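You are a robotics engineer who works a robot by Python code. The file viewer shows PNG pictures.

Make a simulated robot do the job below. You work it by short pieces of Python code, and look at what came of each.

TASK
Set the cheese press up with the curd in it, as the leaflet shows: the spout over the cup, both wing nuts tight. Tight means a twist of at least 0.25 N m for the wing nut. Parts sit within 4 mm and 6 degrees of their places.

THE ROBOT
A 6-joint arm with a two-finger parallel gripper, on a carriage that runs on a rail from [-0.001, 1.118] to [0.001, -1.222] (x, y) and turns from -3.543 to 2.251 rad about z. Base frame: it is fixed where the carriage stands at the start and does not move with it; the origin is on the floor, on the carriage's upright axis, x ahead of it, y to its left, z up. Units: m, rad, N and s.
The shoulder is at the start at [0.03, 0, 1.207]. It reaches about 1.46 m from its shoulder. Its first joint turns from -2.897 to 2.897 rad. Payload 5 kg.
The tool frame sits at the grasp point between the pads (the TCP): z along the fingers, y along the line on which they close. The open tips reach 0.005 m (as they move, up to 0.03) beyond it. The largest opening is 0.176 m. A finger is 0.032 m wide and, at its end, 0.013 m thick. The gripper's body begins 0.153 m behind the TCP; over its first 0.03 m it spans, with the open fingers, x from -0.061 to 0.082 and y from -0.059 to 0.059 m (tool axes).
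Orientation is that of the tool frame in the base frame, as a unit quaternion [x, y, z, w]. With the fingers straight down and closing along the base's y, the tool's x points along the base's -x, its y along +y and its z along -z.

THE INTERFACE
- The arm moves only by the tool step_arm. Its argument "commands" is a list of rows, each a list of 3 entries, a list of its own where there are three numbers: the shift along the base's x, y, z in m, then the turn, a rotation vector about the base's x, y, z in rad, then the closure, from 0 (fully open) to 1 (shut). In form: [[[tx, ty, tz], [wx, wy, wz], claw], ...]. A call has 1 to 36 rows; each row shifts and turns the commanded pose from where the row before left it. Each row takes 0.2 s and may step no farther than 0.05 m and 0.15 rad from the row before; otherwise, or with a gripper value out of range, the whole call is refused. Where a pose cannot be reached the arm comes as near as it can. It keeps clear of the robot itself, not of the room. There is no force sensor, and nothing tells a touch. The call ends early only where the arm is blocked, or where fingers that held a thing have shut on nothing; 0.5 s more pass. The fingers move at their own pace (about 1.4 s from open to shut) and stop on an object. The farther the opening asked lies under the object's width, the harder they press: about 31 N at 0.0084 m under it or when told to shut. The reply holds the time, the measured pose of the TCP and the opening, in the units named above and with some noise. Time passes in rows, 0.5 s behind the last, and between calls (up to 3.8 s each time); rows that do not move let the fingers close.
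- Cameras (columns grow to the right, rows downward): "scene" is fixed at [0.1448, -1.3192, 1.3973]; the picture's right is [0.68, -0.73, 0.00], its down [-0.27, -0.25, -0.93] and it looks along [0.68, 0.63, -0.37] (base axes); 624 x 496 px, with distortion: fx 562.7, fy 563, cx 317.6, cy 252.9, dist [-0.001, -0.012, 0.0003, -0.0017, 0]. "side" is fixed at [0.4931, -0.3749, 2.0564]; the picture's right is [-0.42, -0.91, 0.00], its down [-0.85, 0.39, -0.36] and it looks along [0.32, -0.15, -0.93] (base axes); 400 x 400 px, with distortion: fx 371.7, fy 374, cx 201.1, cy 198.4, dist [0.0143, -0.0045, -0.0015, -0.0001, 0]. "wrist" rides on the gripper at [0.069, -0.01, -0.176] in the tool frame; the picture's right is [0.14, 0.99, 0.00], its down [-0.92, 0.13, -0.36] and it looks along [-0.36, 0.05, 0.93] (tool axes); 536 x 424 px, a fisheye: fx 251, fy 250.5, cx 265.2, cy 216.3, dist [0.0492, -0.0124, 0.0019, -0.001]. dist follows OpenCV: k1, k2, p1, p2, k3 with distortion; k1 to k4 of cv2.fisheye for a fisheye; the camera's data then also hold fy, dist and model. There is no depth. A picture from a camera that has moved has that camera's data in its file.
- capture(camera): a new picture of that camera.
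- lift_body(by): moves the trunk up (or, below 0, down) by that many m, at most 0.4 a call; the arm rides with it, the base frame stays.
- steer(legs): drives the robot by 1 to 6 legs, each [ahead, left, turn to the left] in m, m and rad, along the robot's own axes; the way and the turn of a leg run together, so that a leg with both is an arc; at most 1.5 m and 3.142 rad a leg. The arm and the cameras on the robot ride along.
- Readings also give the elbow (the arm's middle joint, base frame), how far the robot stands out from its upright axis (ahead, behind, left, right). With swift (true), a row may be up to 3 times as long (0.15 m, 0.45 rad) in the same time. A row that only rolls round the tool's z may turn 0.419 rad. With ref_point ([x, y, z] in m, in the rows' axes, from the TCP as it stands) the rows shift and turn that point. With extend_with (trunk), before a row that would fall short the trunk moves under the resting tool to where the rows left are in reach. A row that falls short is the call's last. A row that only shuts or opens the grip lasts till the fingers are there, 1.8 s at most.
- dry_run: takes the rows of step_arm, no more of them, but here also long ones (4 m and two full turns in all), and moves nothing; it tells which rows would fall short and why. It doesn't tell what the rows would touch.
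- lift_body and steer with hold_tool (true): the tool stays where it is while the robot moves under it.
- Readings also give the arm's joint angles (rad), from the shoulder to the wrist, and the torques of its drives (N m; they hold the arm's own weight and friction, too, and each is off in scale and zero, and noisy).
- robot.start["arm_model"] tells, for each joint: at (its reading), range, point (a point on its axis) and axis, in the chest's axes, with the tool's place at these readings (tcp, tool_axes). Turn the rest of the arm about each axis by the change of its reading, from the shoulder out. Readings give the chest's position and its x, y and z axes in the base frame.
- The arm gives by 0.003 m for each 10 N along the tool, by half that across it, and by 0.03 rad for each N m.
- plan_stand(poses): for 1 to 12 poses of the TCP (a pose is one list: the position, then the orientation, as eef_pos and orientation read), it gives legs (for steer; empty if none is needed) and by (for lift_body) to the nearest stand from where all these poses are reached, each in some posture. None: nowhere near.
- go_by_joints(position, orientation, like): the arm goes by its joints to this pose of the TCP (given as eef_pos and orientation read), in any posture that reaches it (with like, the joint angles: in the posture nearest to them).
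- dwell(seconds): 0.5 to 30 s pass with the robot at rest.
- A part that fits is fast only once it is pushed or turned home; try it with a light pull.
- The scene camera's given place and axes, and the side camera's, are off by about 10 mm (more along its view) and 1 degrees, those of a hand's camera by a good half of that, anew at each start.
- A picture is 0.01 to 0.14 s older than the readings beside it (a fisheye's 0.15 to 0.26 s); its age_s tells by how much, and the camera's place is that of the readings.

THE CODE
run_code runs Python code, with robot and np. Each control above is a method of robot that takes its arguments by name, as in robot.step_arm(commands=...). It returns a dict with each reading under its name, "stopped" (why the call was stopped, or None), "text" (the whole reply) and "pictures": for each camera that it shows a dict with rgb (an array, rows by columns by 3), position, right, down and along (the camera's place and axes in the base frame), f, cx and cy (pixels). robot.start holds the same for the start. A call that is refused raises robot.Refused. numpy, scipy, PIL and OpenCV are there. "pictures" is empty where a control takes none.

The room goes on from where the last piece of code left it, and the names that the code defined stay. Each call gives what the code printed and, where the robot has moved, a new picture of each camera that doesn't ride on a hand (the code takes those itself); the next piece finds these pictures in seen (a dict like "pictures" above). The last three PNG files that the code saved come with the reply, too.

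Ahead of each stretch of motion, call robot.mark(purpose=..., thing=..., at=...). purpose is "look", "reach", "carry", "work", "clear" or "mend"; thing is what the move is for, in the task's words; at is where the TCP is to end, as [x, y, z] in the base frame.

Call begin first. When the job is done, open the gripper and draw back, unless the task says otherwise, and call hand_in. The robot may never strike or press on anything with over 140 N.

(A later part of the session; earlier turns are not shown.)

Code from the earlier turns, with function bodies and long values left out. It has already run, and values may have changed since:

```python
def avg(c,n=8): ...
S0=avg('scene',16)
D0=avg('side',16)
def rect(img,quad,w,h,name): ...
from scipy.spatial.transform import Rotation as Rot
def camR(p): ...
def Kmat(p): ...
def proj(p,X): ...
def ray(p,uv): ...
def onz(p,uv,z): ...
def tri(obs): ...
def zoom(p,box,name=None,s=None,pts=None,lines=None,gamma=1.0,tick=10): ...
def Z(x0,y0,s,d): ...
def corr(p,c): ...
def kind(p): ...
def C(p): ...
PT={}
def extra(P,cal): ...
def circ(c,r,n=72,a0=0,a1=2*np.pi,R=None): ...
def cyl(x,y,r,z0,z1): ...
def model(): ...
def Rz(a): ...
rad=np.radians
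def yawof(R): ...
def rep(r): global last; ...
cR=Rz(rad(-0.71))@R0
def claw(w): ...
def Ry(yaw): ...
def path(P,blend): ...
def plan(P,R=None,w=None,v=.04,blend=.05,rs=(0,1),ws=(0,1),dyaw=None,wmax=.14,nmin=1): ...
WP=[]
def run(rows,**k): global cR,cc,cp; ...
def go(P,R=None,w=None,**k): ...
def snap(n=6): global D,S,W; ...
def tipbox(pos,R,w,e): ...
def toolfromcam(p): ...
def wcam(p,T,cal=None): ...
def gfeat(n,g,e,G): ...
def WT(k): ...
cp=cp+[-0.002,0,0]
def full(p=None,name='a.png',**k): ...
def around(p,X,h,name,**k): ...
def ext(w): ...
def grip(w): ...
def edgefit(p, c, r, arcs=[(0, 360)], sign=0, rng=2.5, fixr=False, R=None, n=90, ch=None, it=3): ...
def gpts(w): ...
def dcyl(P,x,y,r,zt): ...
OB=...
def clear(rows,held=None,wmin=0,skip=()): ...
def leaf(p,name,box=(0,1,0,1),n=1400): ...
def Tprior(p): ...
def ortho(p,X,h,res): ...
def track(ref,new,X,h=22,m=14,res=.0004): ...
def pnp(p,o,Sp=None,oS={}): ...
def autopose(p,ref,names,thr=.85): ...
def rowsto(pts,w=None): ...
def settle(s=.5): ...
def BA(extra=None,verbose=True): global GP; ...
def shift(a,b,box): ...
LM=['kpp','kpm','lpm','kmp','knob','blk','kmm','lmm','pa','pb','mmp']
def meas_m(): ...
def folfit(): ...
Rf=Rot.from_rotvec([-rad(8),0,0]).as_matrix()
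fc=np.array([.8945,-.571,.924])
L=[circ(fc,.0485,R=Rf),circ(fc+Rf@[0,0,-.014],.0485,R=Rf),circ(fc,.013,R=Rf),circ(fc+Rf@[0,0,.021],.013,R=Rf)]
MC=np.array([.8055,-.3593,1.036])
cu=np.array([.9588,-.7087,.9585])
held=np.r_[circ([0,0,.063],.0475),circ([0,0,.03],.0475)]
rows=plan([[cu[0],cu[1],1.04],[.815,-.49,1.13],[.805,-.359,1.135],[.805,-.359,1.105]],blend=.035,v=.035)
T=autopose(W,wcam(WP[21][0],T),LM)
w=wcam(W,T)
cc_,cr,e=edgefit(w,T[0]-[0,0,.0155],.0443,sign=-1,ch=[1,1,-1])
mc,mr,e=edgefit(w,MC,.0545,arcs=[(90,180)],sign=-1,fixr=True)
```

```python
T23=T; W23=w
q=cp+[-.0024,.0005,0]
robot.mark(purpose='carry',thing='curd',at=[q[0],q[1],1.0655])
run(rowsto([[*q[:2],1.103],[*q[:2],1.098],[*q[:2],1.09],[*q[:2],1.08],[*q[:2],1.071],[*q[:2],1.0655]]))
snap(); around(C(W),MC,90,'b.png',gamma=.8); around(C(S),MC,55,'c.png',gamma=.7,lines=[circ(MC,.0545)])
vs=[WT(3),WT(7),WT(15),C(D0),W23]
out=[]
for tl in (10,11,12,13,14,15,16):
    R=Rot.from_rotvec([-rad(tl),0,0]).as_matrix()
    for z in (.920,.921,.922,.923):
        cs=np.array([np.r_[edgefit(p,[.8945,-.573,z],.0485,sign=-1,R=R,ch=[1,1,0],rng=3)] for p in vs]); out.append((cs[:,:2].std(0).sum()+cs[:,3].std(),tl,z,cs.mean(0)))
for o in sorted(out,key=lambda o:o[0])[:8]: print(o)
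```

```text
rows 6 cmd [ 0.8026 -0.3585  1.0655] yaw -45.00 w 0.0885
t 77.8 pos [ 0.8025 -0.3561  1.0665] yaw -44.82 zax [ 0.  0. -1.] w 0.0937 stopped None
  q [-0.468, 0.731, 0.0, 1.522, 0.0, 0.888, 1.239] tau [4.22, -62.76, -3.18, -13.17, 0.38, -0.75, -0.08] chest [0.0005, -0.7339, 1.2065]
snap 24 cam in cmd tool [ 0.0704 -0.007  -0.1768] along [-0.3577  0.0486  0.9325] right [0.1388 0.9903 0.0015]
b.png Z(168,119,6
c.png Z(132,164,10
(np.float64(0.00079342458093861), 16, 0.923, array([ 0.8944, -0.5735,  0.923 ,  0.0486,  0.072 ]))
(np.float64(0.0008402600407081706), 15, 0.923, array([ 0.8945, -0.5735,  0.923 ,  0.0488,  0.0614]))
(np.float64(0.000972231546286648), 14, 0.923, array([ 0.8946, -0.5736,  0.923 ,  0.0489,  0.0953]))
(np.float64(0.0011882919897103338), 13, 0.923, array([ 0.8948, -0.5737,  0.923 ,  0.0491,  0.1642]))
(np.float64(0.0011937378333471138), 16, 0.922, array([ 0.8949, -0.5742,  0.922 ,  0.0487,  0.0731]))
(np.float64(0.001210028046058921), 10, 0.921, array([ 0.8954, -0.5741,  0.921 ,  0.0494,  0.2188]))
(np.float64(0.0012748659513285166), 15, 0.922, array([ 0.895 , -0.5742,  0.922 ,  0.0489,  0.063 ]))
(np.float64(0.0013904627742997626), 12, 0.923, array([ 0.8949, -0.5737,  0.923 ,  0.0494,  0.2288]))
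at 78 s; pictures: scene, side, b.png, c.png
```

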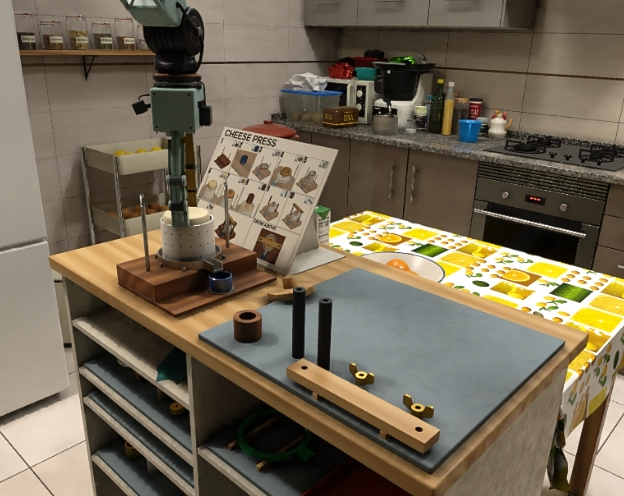

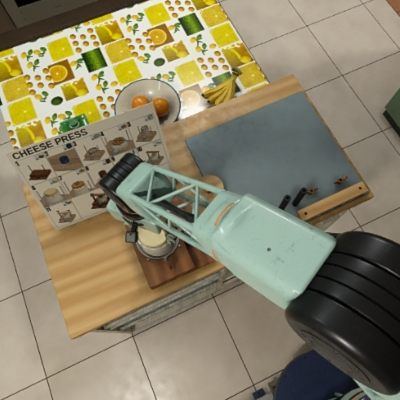

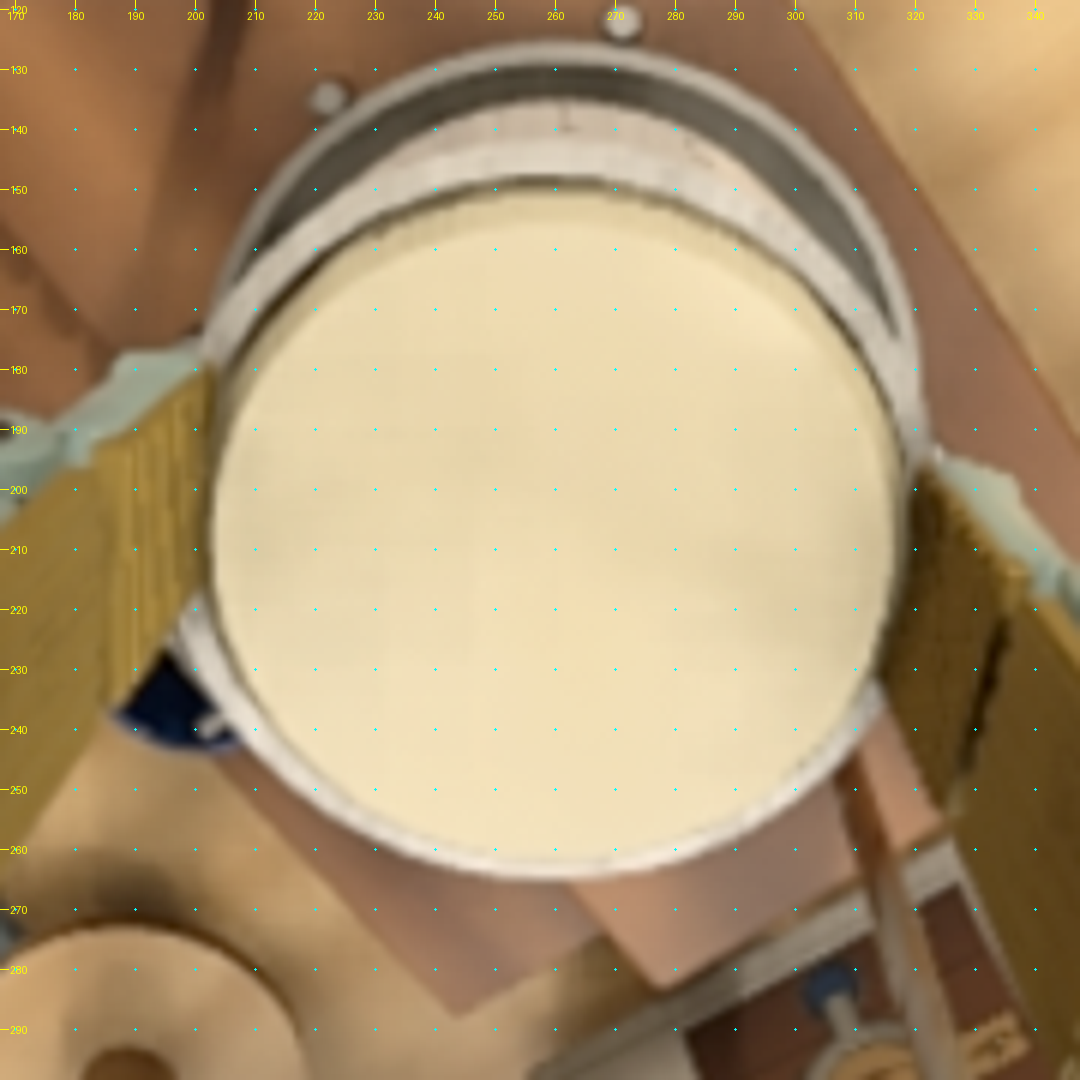

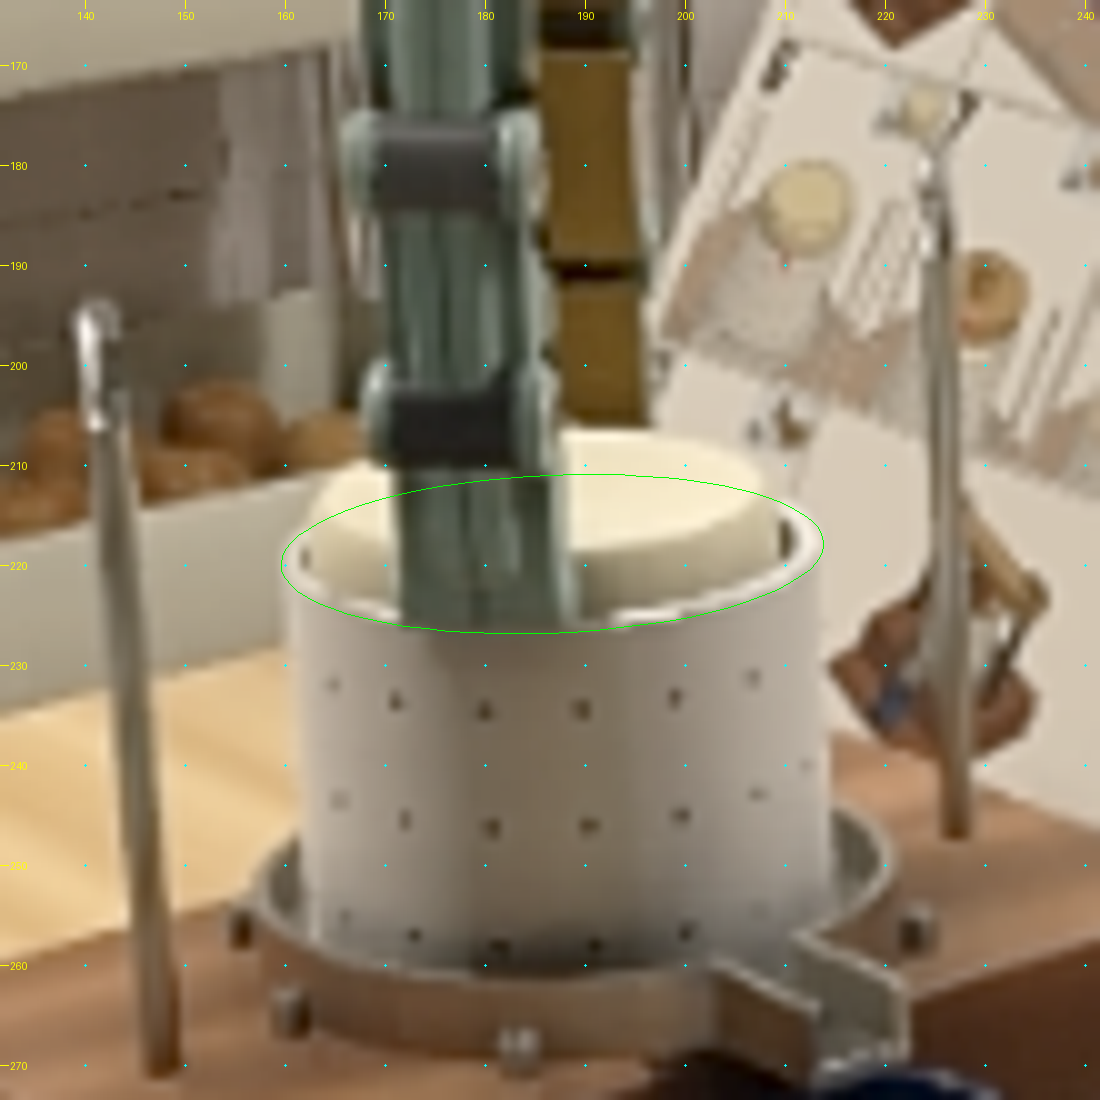

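```python
robot.mark(purpose='clear',thing='curd',at=cp.tolist())
run(grip(.102))
snap(); around(C(W),MC,90,'c.png',gamma=.8,lines=[circ([*MC[:2],1.012],.044)])
Rf=Rot.from_rotvec([-rad(15.3),0,0]).as_matrix(); ax=Rf[:,2]; fc=np.array([.8945,-.5735,.923]); g=fc+.0325*ax+[0,-.001,0]
OB['fol']=(.8945,-.568,.001,.94)
rows=plan([cp+[0,-.002,.035],[.83,-.47,1.10],g+.08*ax,g+.024*ax],Rf@Ry(-45),w=.046,rs=(.25,.85),ws=(.1,.7),blend=.03)
assert clear(rows[1:])>-1 and clear(rows,skip=['mould'])>.006
robot.mark(purpose='reach',thing='follower',at=g.tolist())
run(rows); settle(); snap()
L=[circ(fc,.0485,R=Rf),circ(fc+Rf@[0,0,.022],.013,R=Rf)]
around(C(W),fc,90,'a.png',gamma=.8,lines=L); around(C(S),fc,50,'b.png',gamma=.7,lines=L)
Tp=Tprior(W); k_,kr,e=edgefit(wcam(W,Tp),fc,.0485,sign=-1,R=Rf,ch=[1,1,0],rng=3); print(k_,kr,e,Tp[1].T@(k_-Tp[0]))
```

```text
rows 1 cmd [ 0.8026 -0.3585  1.0655] yaw -45.00 w 0.1020
t 78.3 pos [ 0.8026 -0.3554  1.0649] yaw -44.82 zax [ 0.  0. -1.] w 0.1024 stopped None
  q [-0.468, 0.733, 0.0, 1.522, 0.0, 0.887, 1.239] tau [1.94, -62.37, -2.15, -10.89, 0.44, -0.51, 0.3] chest [0.0004, -0.7339, 1.2064]
snap 25 cam in cmd tool [ 0.071  -0.0074 -0.1762] along [-0.3601  0.0511  0.9315] right [0.1418 0.9899 0.0006]
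c.png Z(168,119,6
clearance {'rF': (23, 1), 'fol': (19, 8), 'mould': (7, 0)} rows 9
clearance {'rN': (46, 0), 'rF': (25, 2), 'fol': (22, 9)} rows 10
rows 10 cmd [ 0.8945 -0.5596  0.9775] yaw -43.97 w 0.0460
t 80.8 pos [ 0.8946 -0.5599  0.9768] yaw -43.81 zax [-0.004  -0.2643 -0.9644] w 0.0455 stopped None
  q [-0.307, 0.881, 0.0, 1.442, -0.319, 0.927, 1.283] tau [3.93, -66.35, -3.84, -12.78, -0.62, -0.43, 0.44] chest [0.0004, -0.7339, 1.2065]
t 81.3 pos [ 0.8933 -0.5596  0.9761] yaw -43.81 zax [-0.0021 -0.265  -0.9642] w 0.0455 stopped None
  q [-0.309, 0.88, 0.0, 1.445, -0.321, 0.922, 1.286] tau [2.42, -66.76, -2.44, -10.33, -0.1, -0.08, 0.44] chest [0.0005, -0.7338, 1.2064]
snap 26 cam in cmd tool [ 0.0696 -0.0098 -0.1751] along [-0.3591  0.0499  0.9319] right [0.1402 0.9902 0.001 ]
a.png Z(172,105,6
b.png Z(240,237,12
[ 0.8946 -0.5739  0.923 ] 0.04883777289444842 0.06562657739347091 [-0.0004  0.001   0.0552]
at 81 s; pictures: scene, side, c.png, a.png, b.png
```

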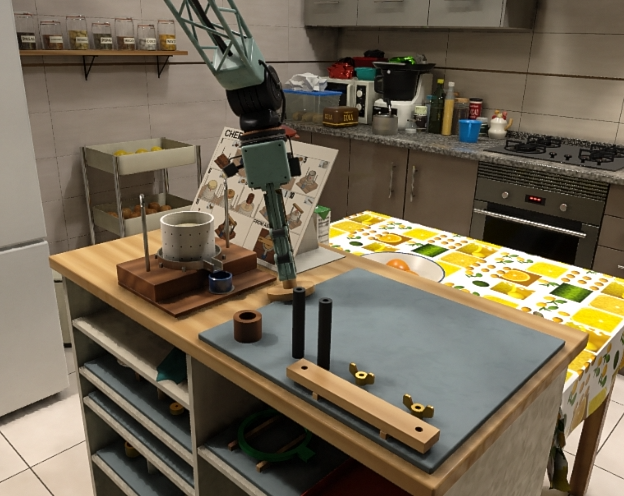

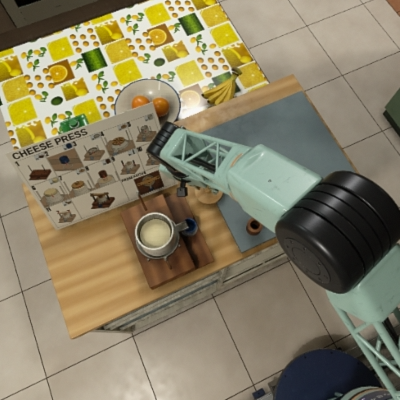

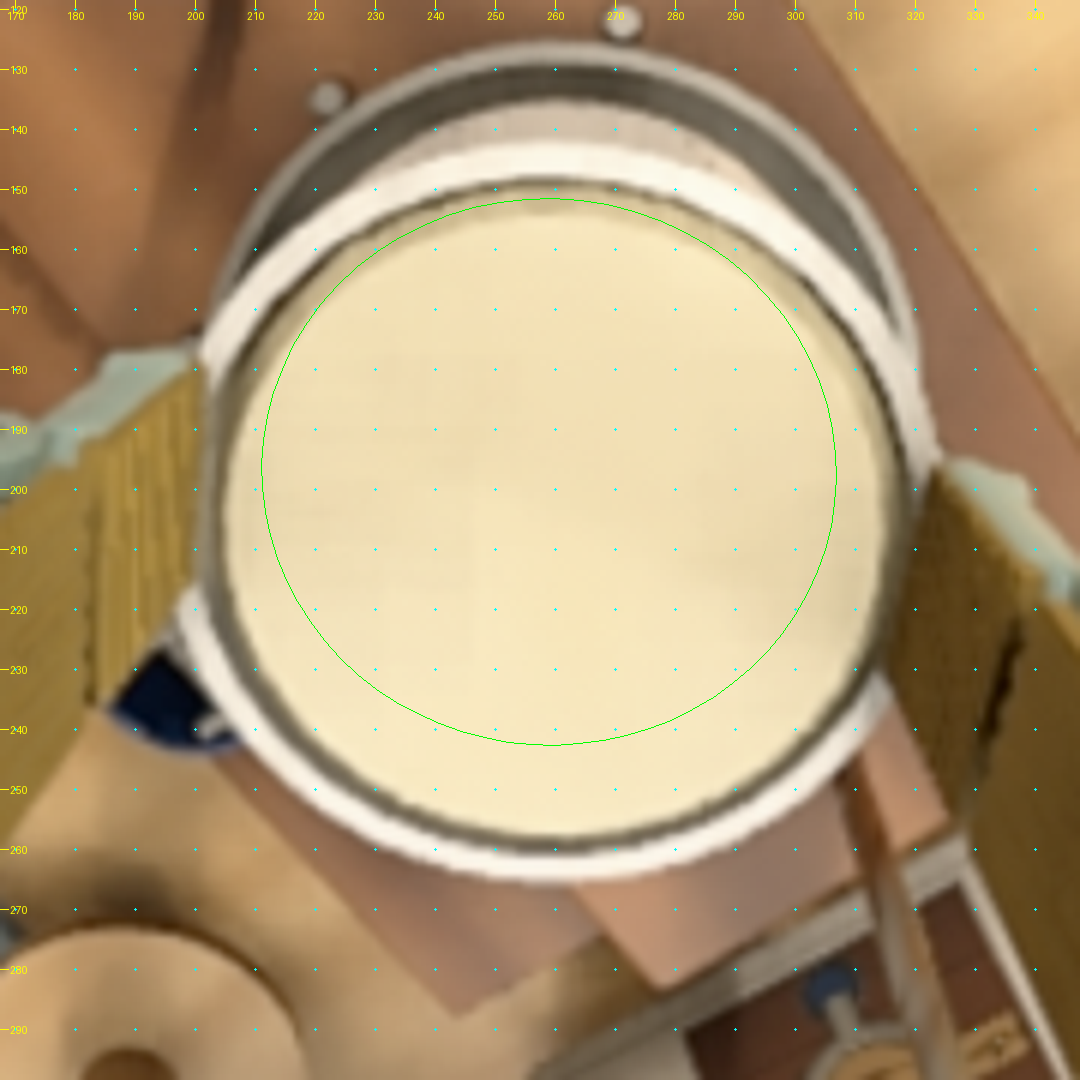

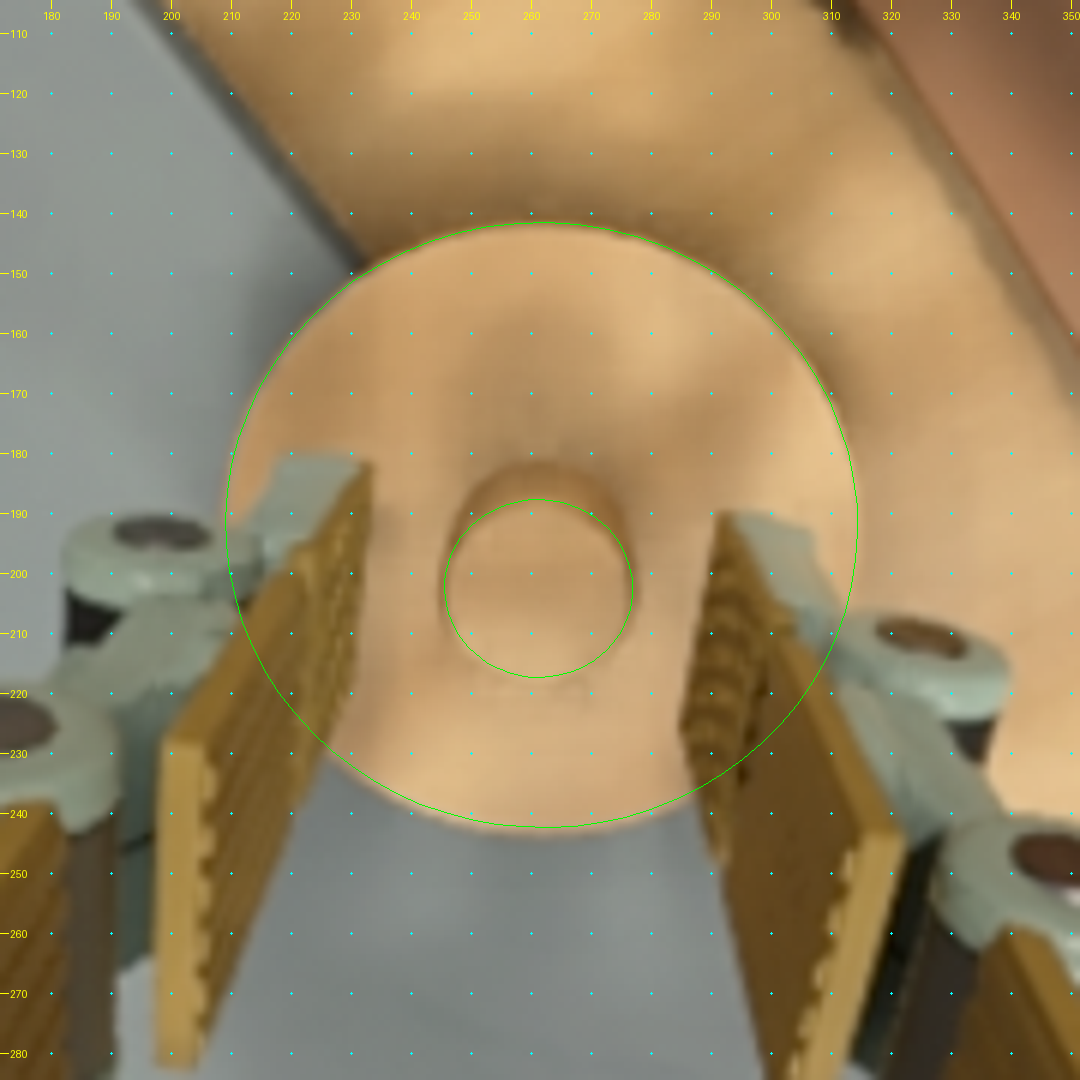

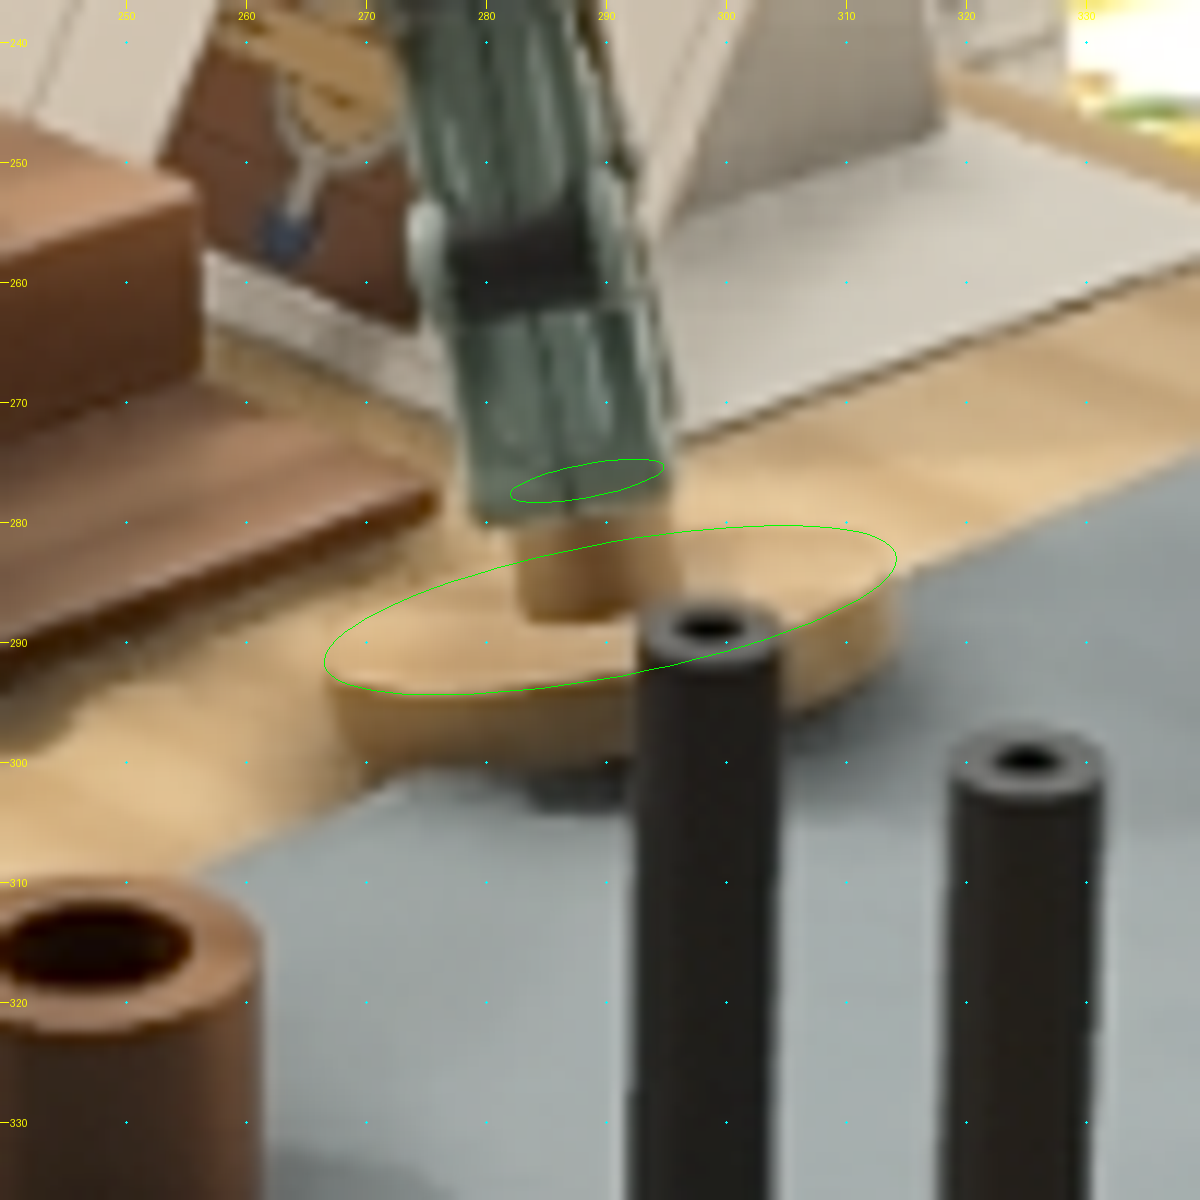

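```python
g=cp+cR@[-.0004,.0008,.0222]
robot.mark(purpose='reach',thing='follower',at=g.tolist())
run(plan(g,v=.015)+grip(.018))
assert .022<last['grip_width']<.03
OB.pop('fol')
held=np.r_[circ([0,0,.047],.0487),circ([0,0,.033],.0487)]
rows=plan([g+.05*ax,[.815,-.48,1.115],[.8052,-.3605,1.12],[.8052,-.3605,1.089]],Ry(-45),rs=(.08,.6),blend=.03,v=.035)
assert clear(rows,held,.026)>.004
robot.mark(purpose='carry',thing='follower',at=[.8052,-.3605,1.059])
run(rows); settle(); snap()
LM=['kpp','kpm','lpm','kmp','blk','kmm','lmm','pa','pb','mmp','mpp']
T=autopose(W,W23,LM); w=wcam(W,T)
c_,cr,e=edgefit(w,T[0]-[0,0,.033],.0487,arcs=[(80,190),(260,370)],sign=-1,ch=[1,0,-1]); print('fol',c_,cr,e)
mc,mr,e=edgefit(w,MC,.050,arcs=[(85,185)],sign=1,fixr=True,ch=[0,0,1]); print('mould',mc,mr,e, edgefit(w,MC,.0545,arcs=[(70,110),(160,200)],sign=-1,fixr=True))
L=cyl(*c_[:2],cr,c_[2]-.014,c_[2])+[circ(MC,.0545),circ(c_+[0,0,.022],.0133)]
full(w,pts=[PT[n] for n in LM+['rNt','rFt']]); around(w,MC,80,'b.png',gamma=.8,lines=L); around(C(S),MC,45,'c.png',gamma=.7,lines=L)
```

```text
rows 4 cmd [ 0.8953 -0.5652  0.956 ] yaw -43.97 w 0.0180
t 82.9 pos [ 0.8943 -0.5635  0.9546] yaw -43.81 zax [-0.0021 -0.265  -0.9642] w 0.028 stopped None
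  q [-0.302, 0.901, 0.0, 1.454, -0.328, 0.894, 1.293] tau [4.38, -68.3, -3.35, -11.96, -0.32, -0.55, -0.01] chest [0.0005, -0.7339, 1.2064]
clearance {'rN': (45, 11), 'rF': (48, 10), 'mould': (6, 11)} rows 12
rows 12 cmd [ 0.8052 -0.3605  1.089 ] yaw -45.00 w 0.0180
t 85.8 pos [ 0.8053 -0.3614  1.0881] yaw -45.28 zax [ 0.0037 -0.0015 -1.    ] w 0.028 stopped None
  q [-0.463, 0.709, 0.0, 1.515, -0.002, 0.915, 1.241] tau [3.98, -63.12, -4.49, -13.63, 0.25, -0.33, 0.41] chest [0.0003, -0.734, 1.2065]
t 86.3 pos [ 0.8052 -0.3613  1.0879] yaw -45.28 zax [ 0.0037 -0.0015 -1.    ] w 0.028 stopped None
  q [-0.463, 0.709, 0.0, 1.515, -0.002, 0.915, 1.241] tau [3.24, -61.96, -1.29, -16.23, 0.22, -0.86, 0.38] chest [0.0005, -0.7338, 1.2064]
snap 27 cam in cmd tool [ 0.0691 -0.011  -0.1744] along [-0.3618  0.0496  0.9309] right [ 0.1341  0.991  -0.0007]
pnp T [ 0.804  -0.3616  1.0876] yaw -45.25 zax [ 0.0032 -0.0007 -1.    ] -prior [-0.9  0.1 -0.2  0.9  0.5  0.1] -cmd [-1.2 -1.1 -1.4] {'lpm': [-0.2, -0.0], 'kmp': [0.2, -0.1], 'blk': [0.4, 0.0], 'kmm': [-0.2, -0.1], 'lmm': [-0.1, -0.1], 'pa': [-0.2, 0.1], 'pb': [-0.0, -0.1], 'mmp': [0.1, 0.0], 'mpp': [0.1, 0.0]}
fol [ 0.8045 -0.3615  1.0546] 0.04906509149107446 0.06289701527062973
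mould [ 0.8063 -0.3594  1.036 ] 0.05000000044952054 0.08504555108918241 (array([ 0.8063, -0.3592,  1.036 ]), np.float64(0.05449999942256289), np.float64(0.10578058354885497))
b.png Z(183,116,7
c.png Z(142,174,13
at 86 s; pictures: scene, side, a.png, b.png, c.png
```

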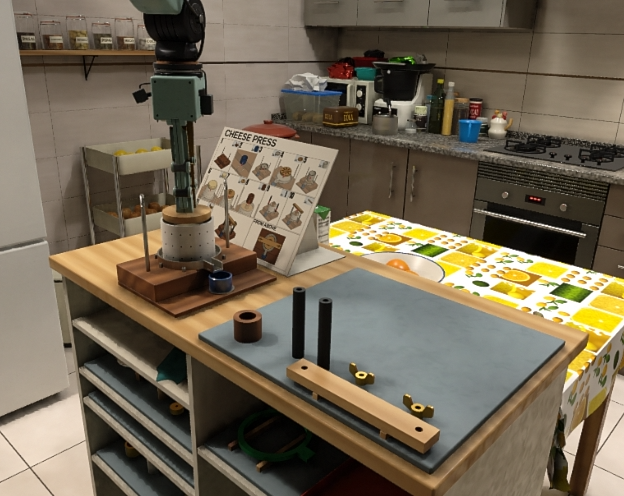

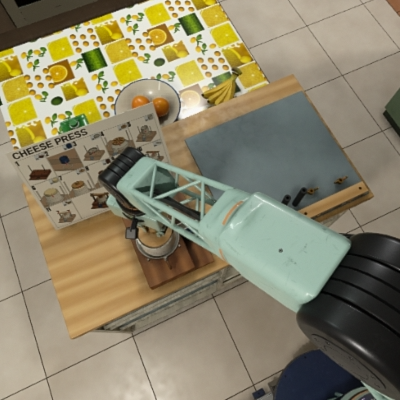

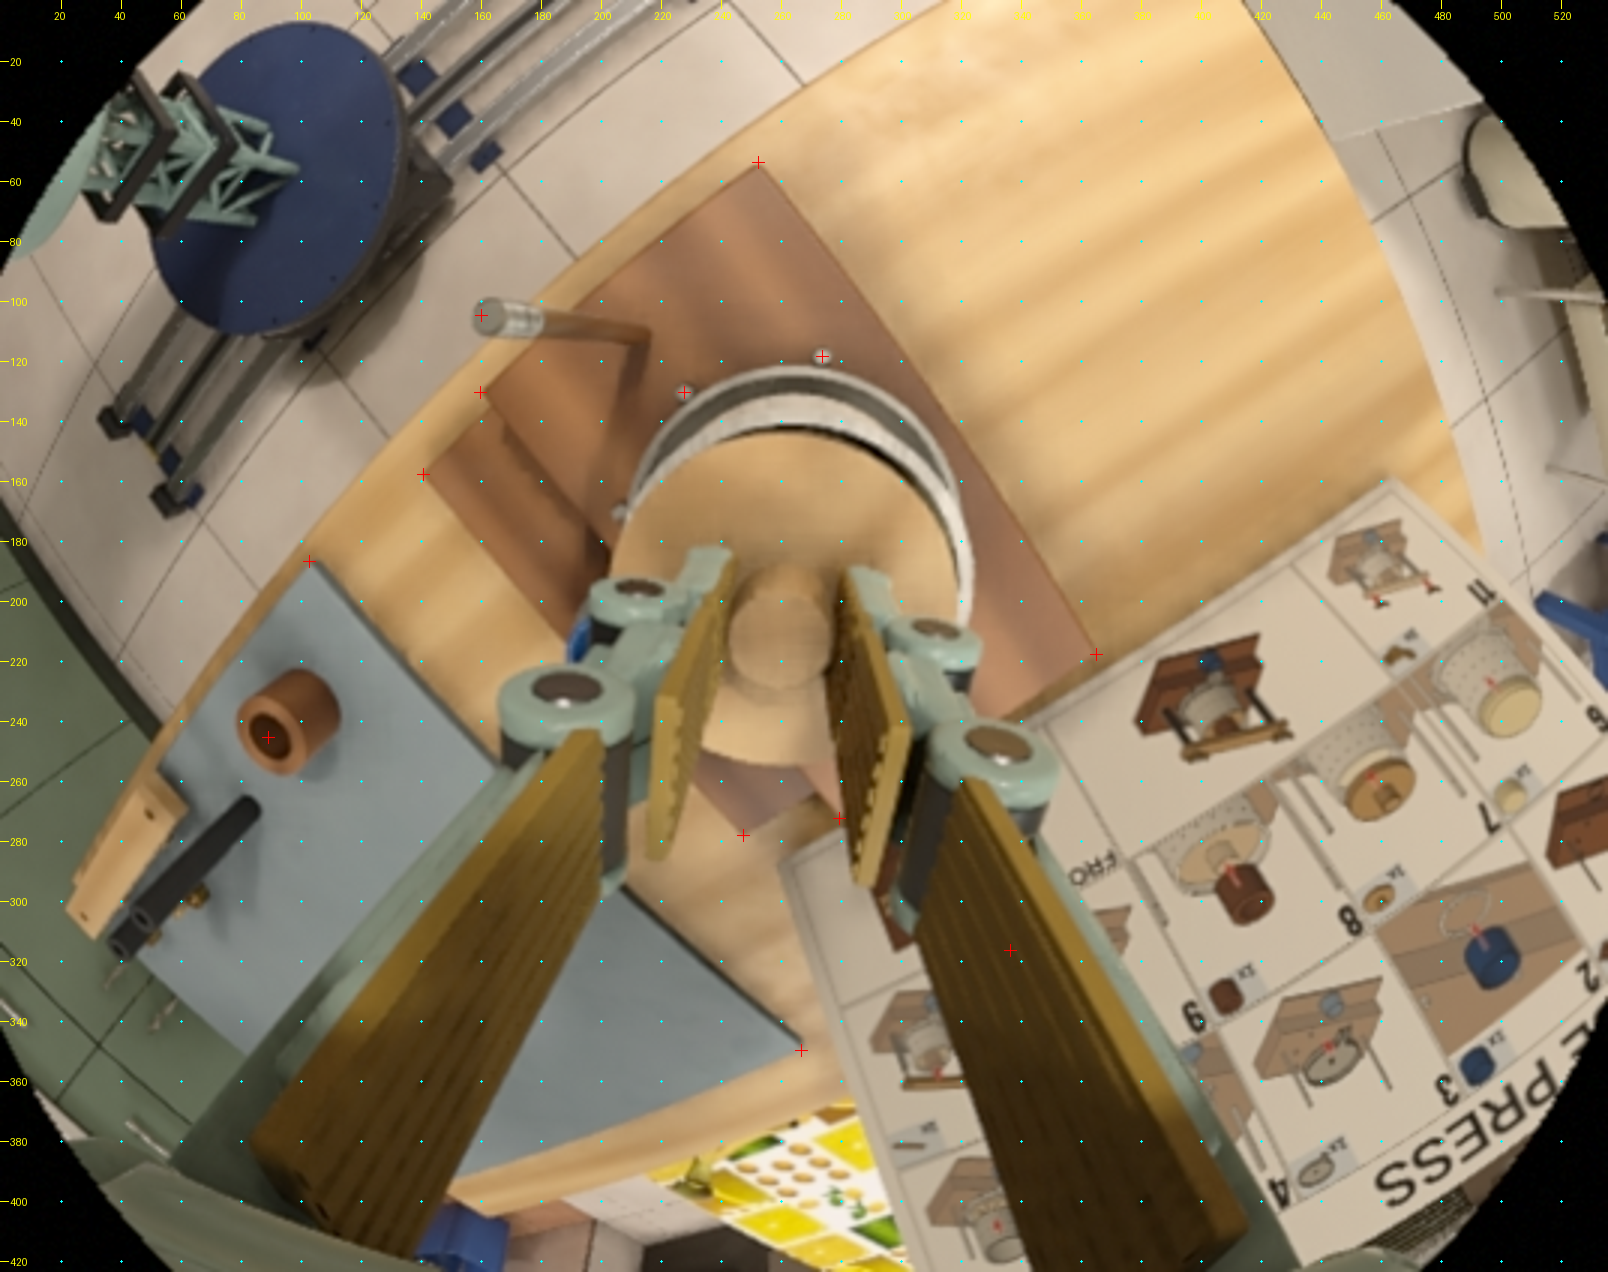

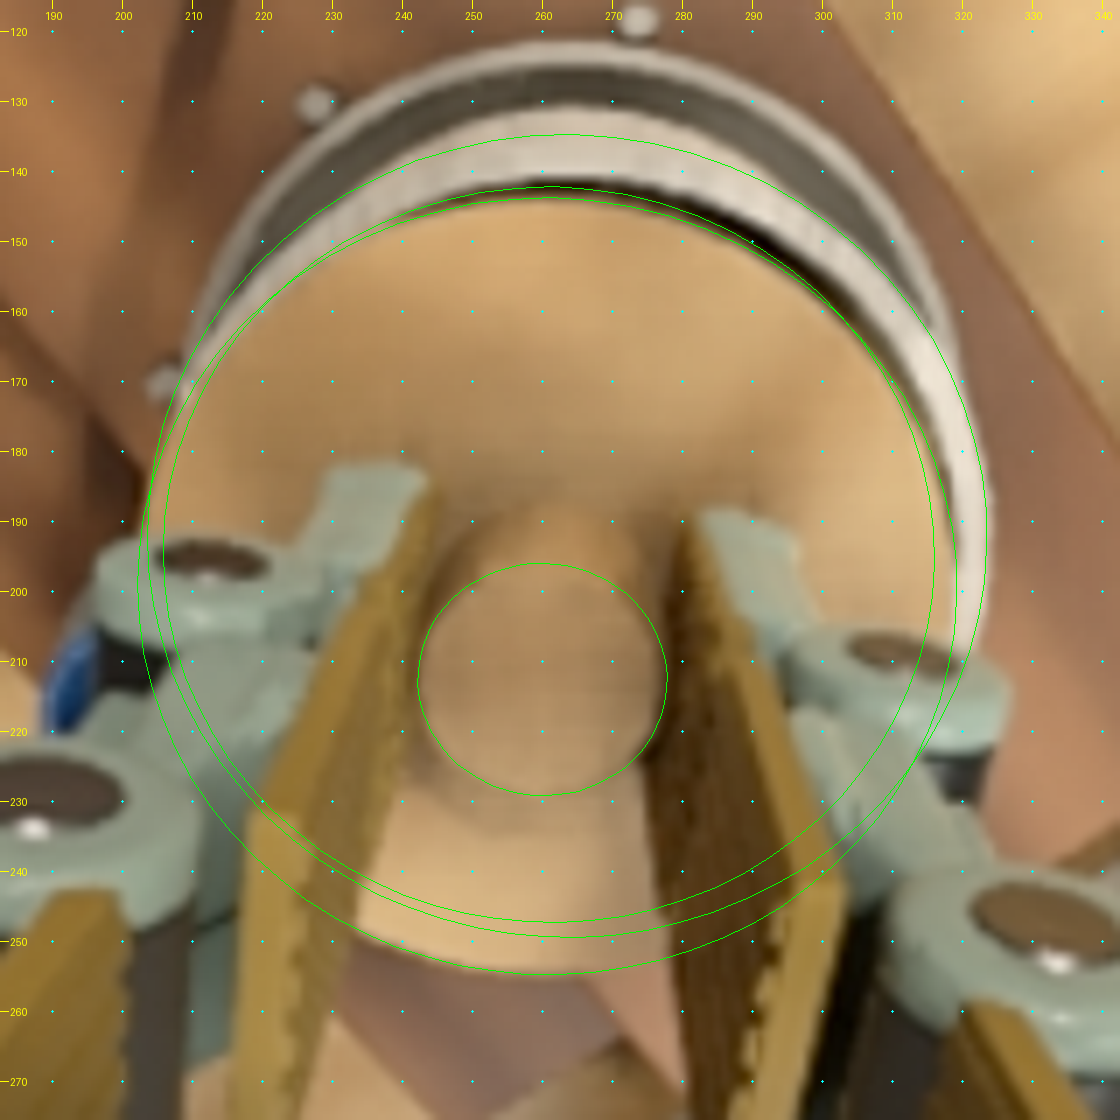

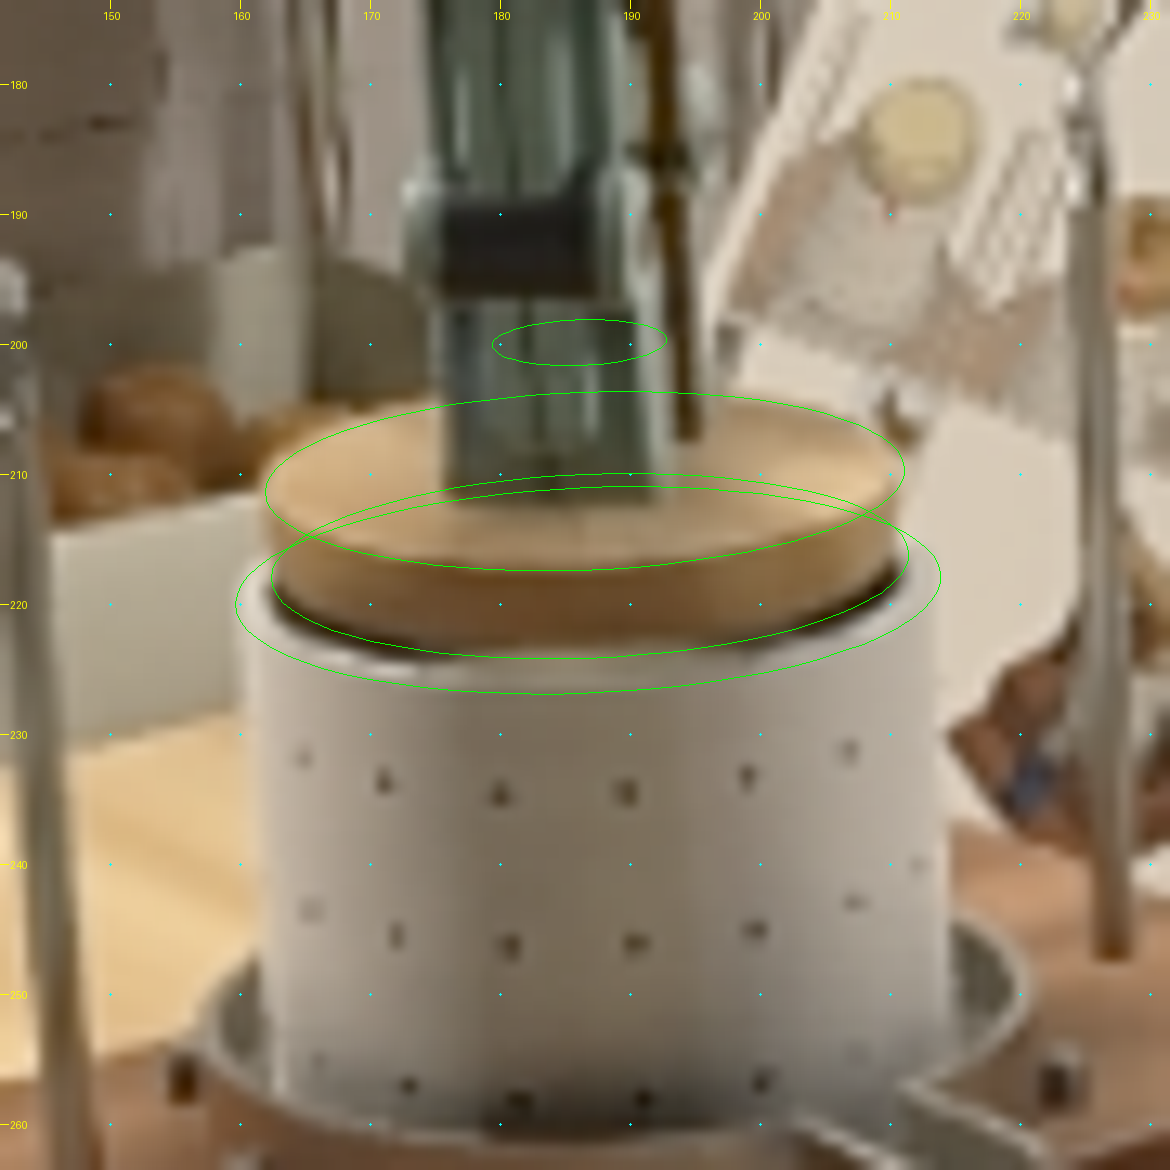

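```python
W27=w; offf=T[1].T@(np.array([.8042,-.3613,1.0415])-T[0]); MC=np.array([.8059,-.3592,1.036])
def meas(off,tgt,ref,LM):
    settle(); snap(); T=autopose(W,ref,LM); w=wcam(W,T); d=tgt-(T[0]+T[1]@off); print('offset',d); return d,T,w
robot.mark(purpose='carry',thing='follower',at=[.807,-.3587,1.0595])
run(rowsto([cp+[.0016,.0017,-.0025]]))
d,T,w=meas(offf,MC,W27,LM)
if np.linalg.norm(d[:2])<.0016:
    q=cp+[d[0]*.8,d[1]*.8,0]
    run(rowsto([q-[0,0,.0015],q-[0,0,.006],q-[0,0,.014],q-[0,0,.022],q-[0,0,.027]]))
    d,T,w=meas(offf,MC,W27,LM)
c_,cr,e=edgefit(w,T[0]-[0,0,.032],.0487,arcs=[(80,190),(260,370)],sign=-1,ch=[1,0,-1]); print('fol',c_,cr,e)
around(w,MC,80,'b.png',gamma=.8); around(C(S),MC,45,'c.png',gamma=.7,lines=[circ(MC,.0545)])
```

```text
rows 1 cmd [ 0.8068 -0.3588  1.0865] yaw -45.00 w 0.0180
t 86.9 pos [ 0.8056 -0.3592  1.0841] yaw -45.28 zax [ 0.0011 -0.0026 -1.    ] w 0.028 stopped None
  q [-0.464, 0.716, 0.0, 1.51, -0.002, 0.916, 1.243] tau [4.01, -63.1, -0.9, -12.3, 0.16, -0.22, 0.03] chest [0.0004, -0.7339, 1.2064]
t 87.4 pos [ 0.8057 -0.3591  1.0838] yaw -45.28 zax [ 0.0037 -0.0015 -1.    ] w 0.028 stopped None
  q [-0.464, 0.716, 0.0, 1.511, -0.002, 0.915, 1.243] tau [2.77, -63.97, -1.45, -13.11, 0.43, -0.47, 0.32] chest [0.0005, -0.7338, 1.2064]
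snap 28 cam in cmd tool [ 0.0704 -0.0106 -0.1747] along [-0.3628  0.0489  0.9307] right [0.1338 0.9911 0.0002]
pnp T [ 0.8055 -0.3593  1.0843] yaw -45.27 zax [ 0.0032 -0.0017 -1.    ] -prior [-0.2 -0.1 -0.4  0.6  0.5 -0.1] -cmd [-1.3 -0.5 -2.2] {'kpp': [0.1, 0.0], 'kpm': [-1.6, 0.1], 'lpm': [-0.0, -0.1], 'kmp': [-0.0, 0.1], 'blk': [-0.0, -0.1], 'kmm': [-0.0, 0.1], 'lmm': [0.1, -0.1], 'pa': [-0.0, -0.1], 'pb': [0.1, -0.0], 'mmp': [-0.0, 0.1], 'mpp': [0.1, -0.1]}
offset [ 0.0002 -0.0001 -0.0022]
rows 5 cmd [ 0.807  -0.3589  1.0595] yaw -45.00 w 0.0180
t 88.7 pos [ 0.8072 -0.3583  1.0576] yaw -45.28 zax [ 0.0011 -0.0026 -1.    ] w 0.028 stopped None
  q [-0.466, 0.74, 0.0, 1.524, -0.002, 0.878, 1.244] tau [3.01, -61.24, 0.29, -13.58, -0.39, -0.57, -0.13] chest [0.0004, -0.7339, 1.2065]
t 89.2 pos [ 0.8072 -0.3583  1.0576] yaw -45.28 zax [ 0.0011 -0.0026 -1.    ] w 0.028 stopped None
  q [-0.466, 0.74, 0.0, 1.522, -0.003, 0.878, 1.244] tau [5.23, -62.12, -4.01, -11.71, 0.38, -0.47, 0.49] chest [0.0005, -0.7339, 1.2065]
snap 29 cam in cmd tool [ 0.0708 -0.0091 -0.175 ] along [-0.3623  0.0477  0.9309] right [0.1322 0.9912 0.0006]
pnp T [ 0.8066 -0.3582  1.0583] yaw -45.32 zax [ 0.0013 -0.0018 -1.    ] -prior [-0.2  0.   0.1  1.   0.6 -0.1] -cmd [-0.4  0.7 -1.2] {'kpp': [0.4, 0.8], 'lpm': [-0.2, -0.2], 'kmp': [-0.3, 0.1], 'blk': [-0.0, 0.1], 'kmm': [0.1, 0.1], 'lmm': [0.1, -0.1], 'pa': [0.0, -0.2], 'pb': [0.1, -0.0], 'mmp': [-0.1, 0.1], 'mpp': [-0.1, -0.2]}
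offset [-0.0008 -0.0012  0.0238]
fol [ 0.8066 -0.3588  1.0263] 0.048072048608403646 0.13887521409828826
b.png Z(178,127,7
c.png Z(142,174,13
at 89 s; pictures: scene, side, b.png, c.png
```

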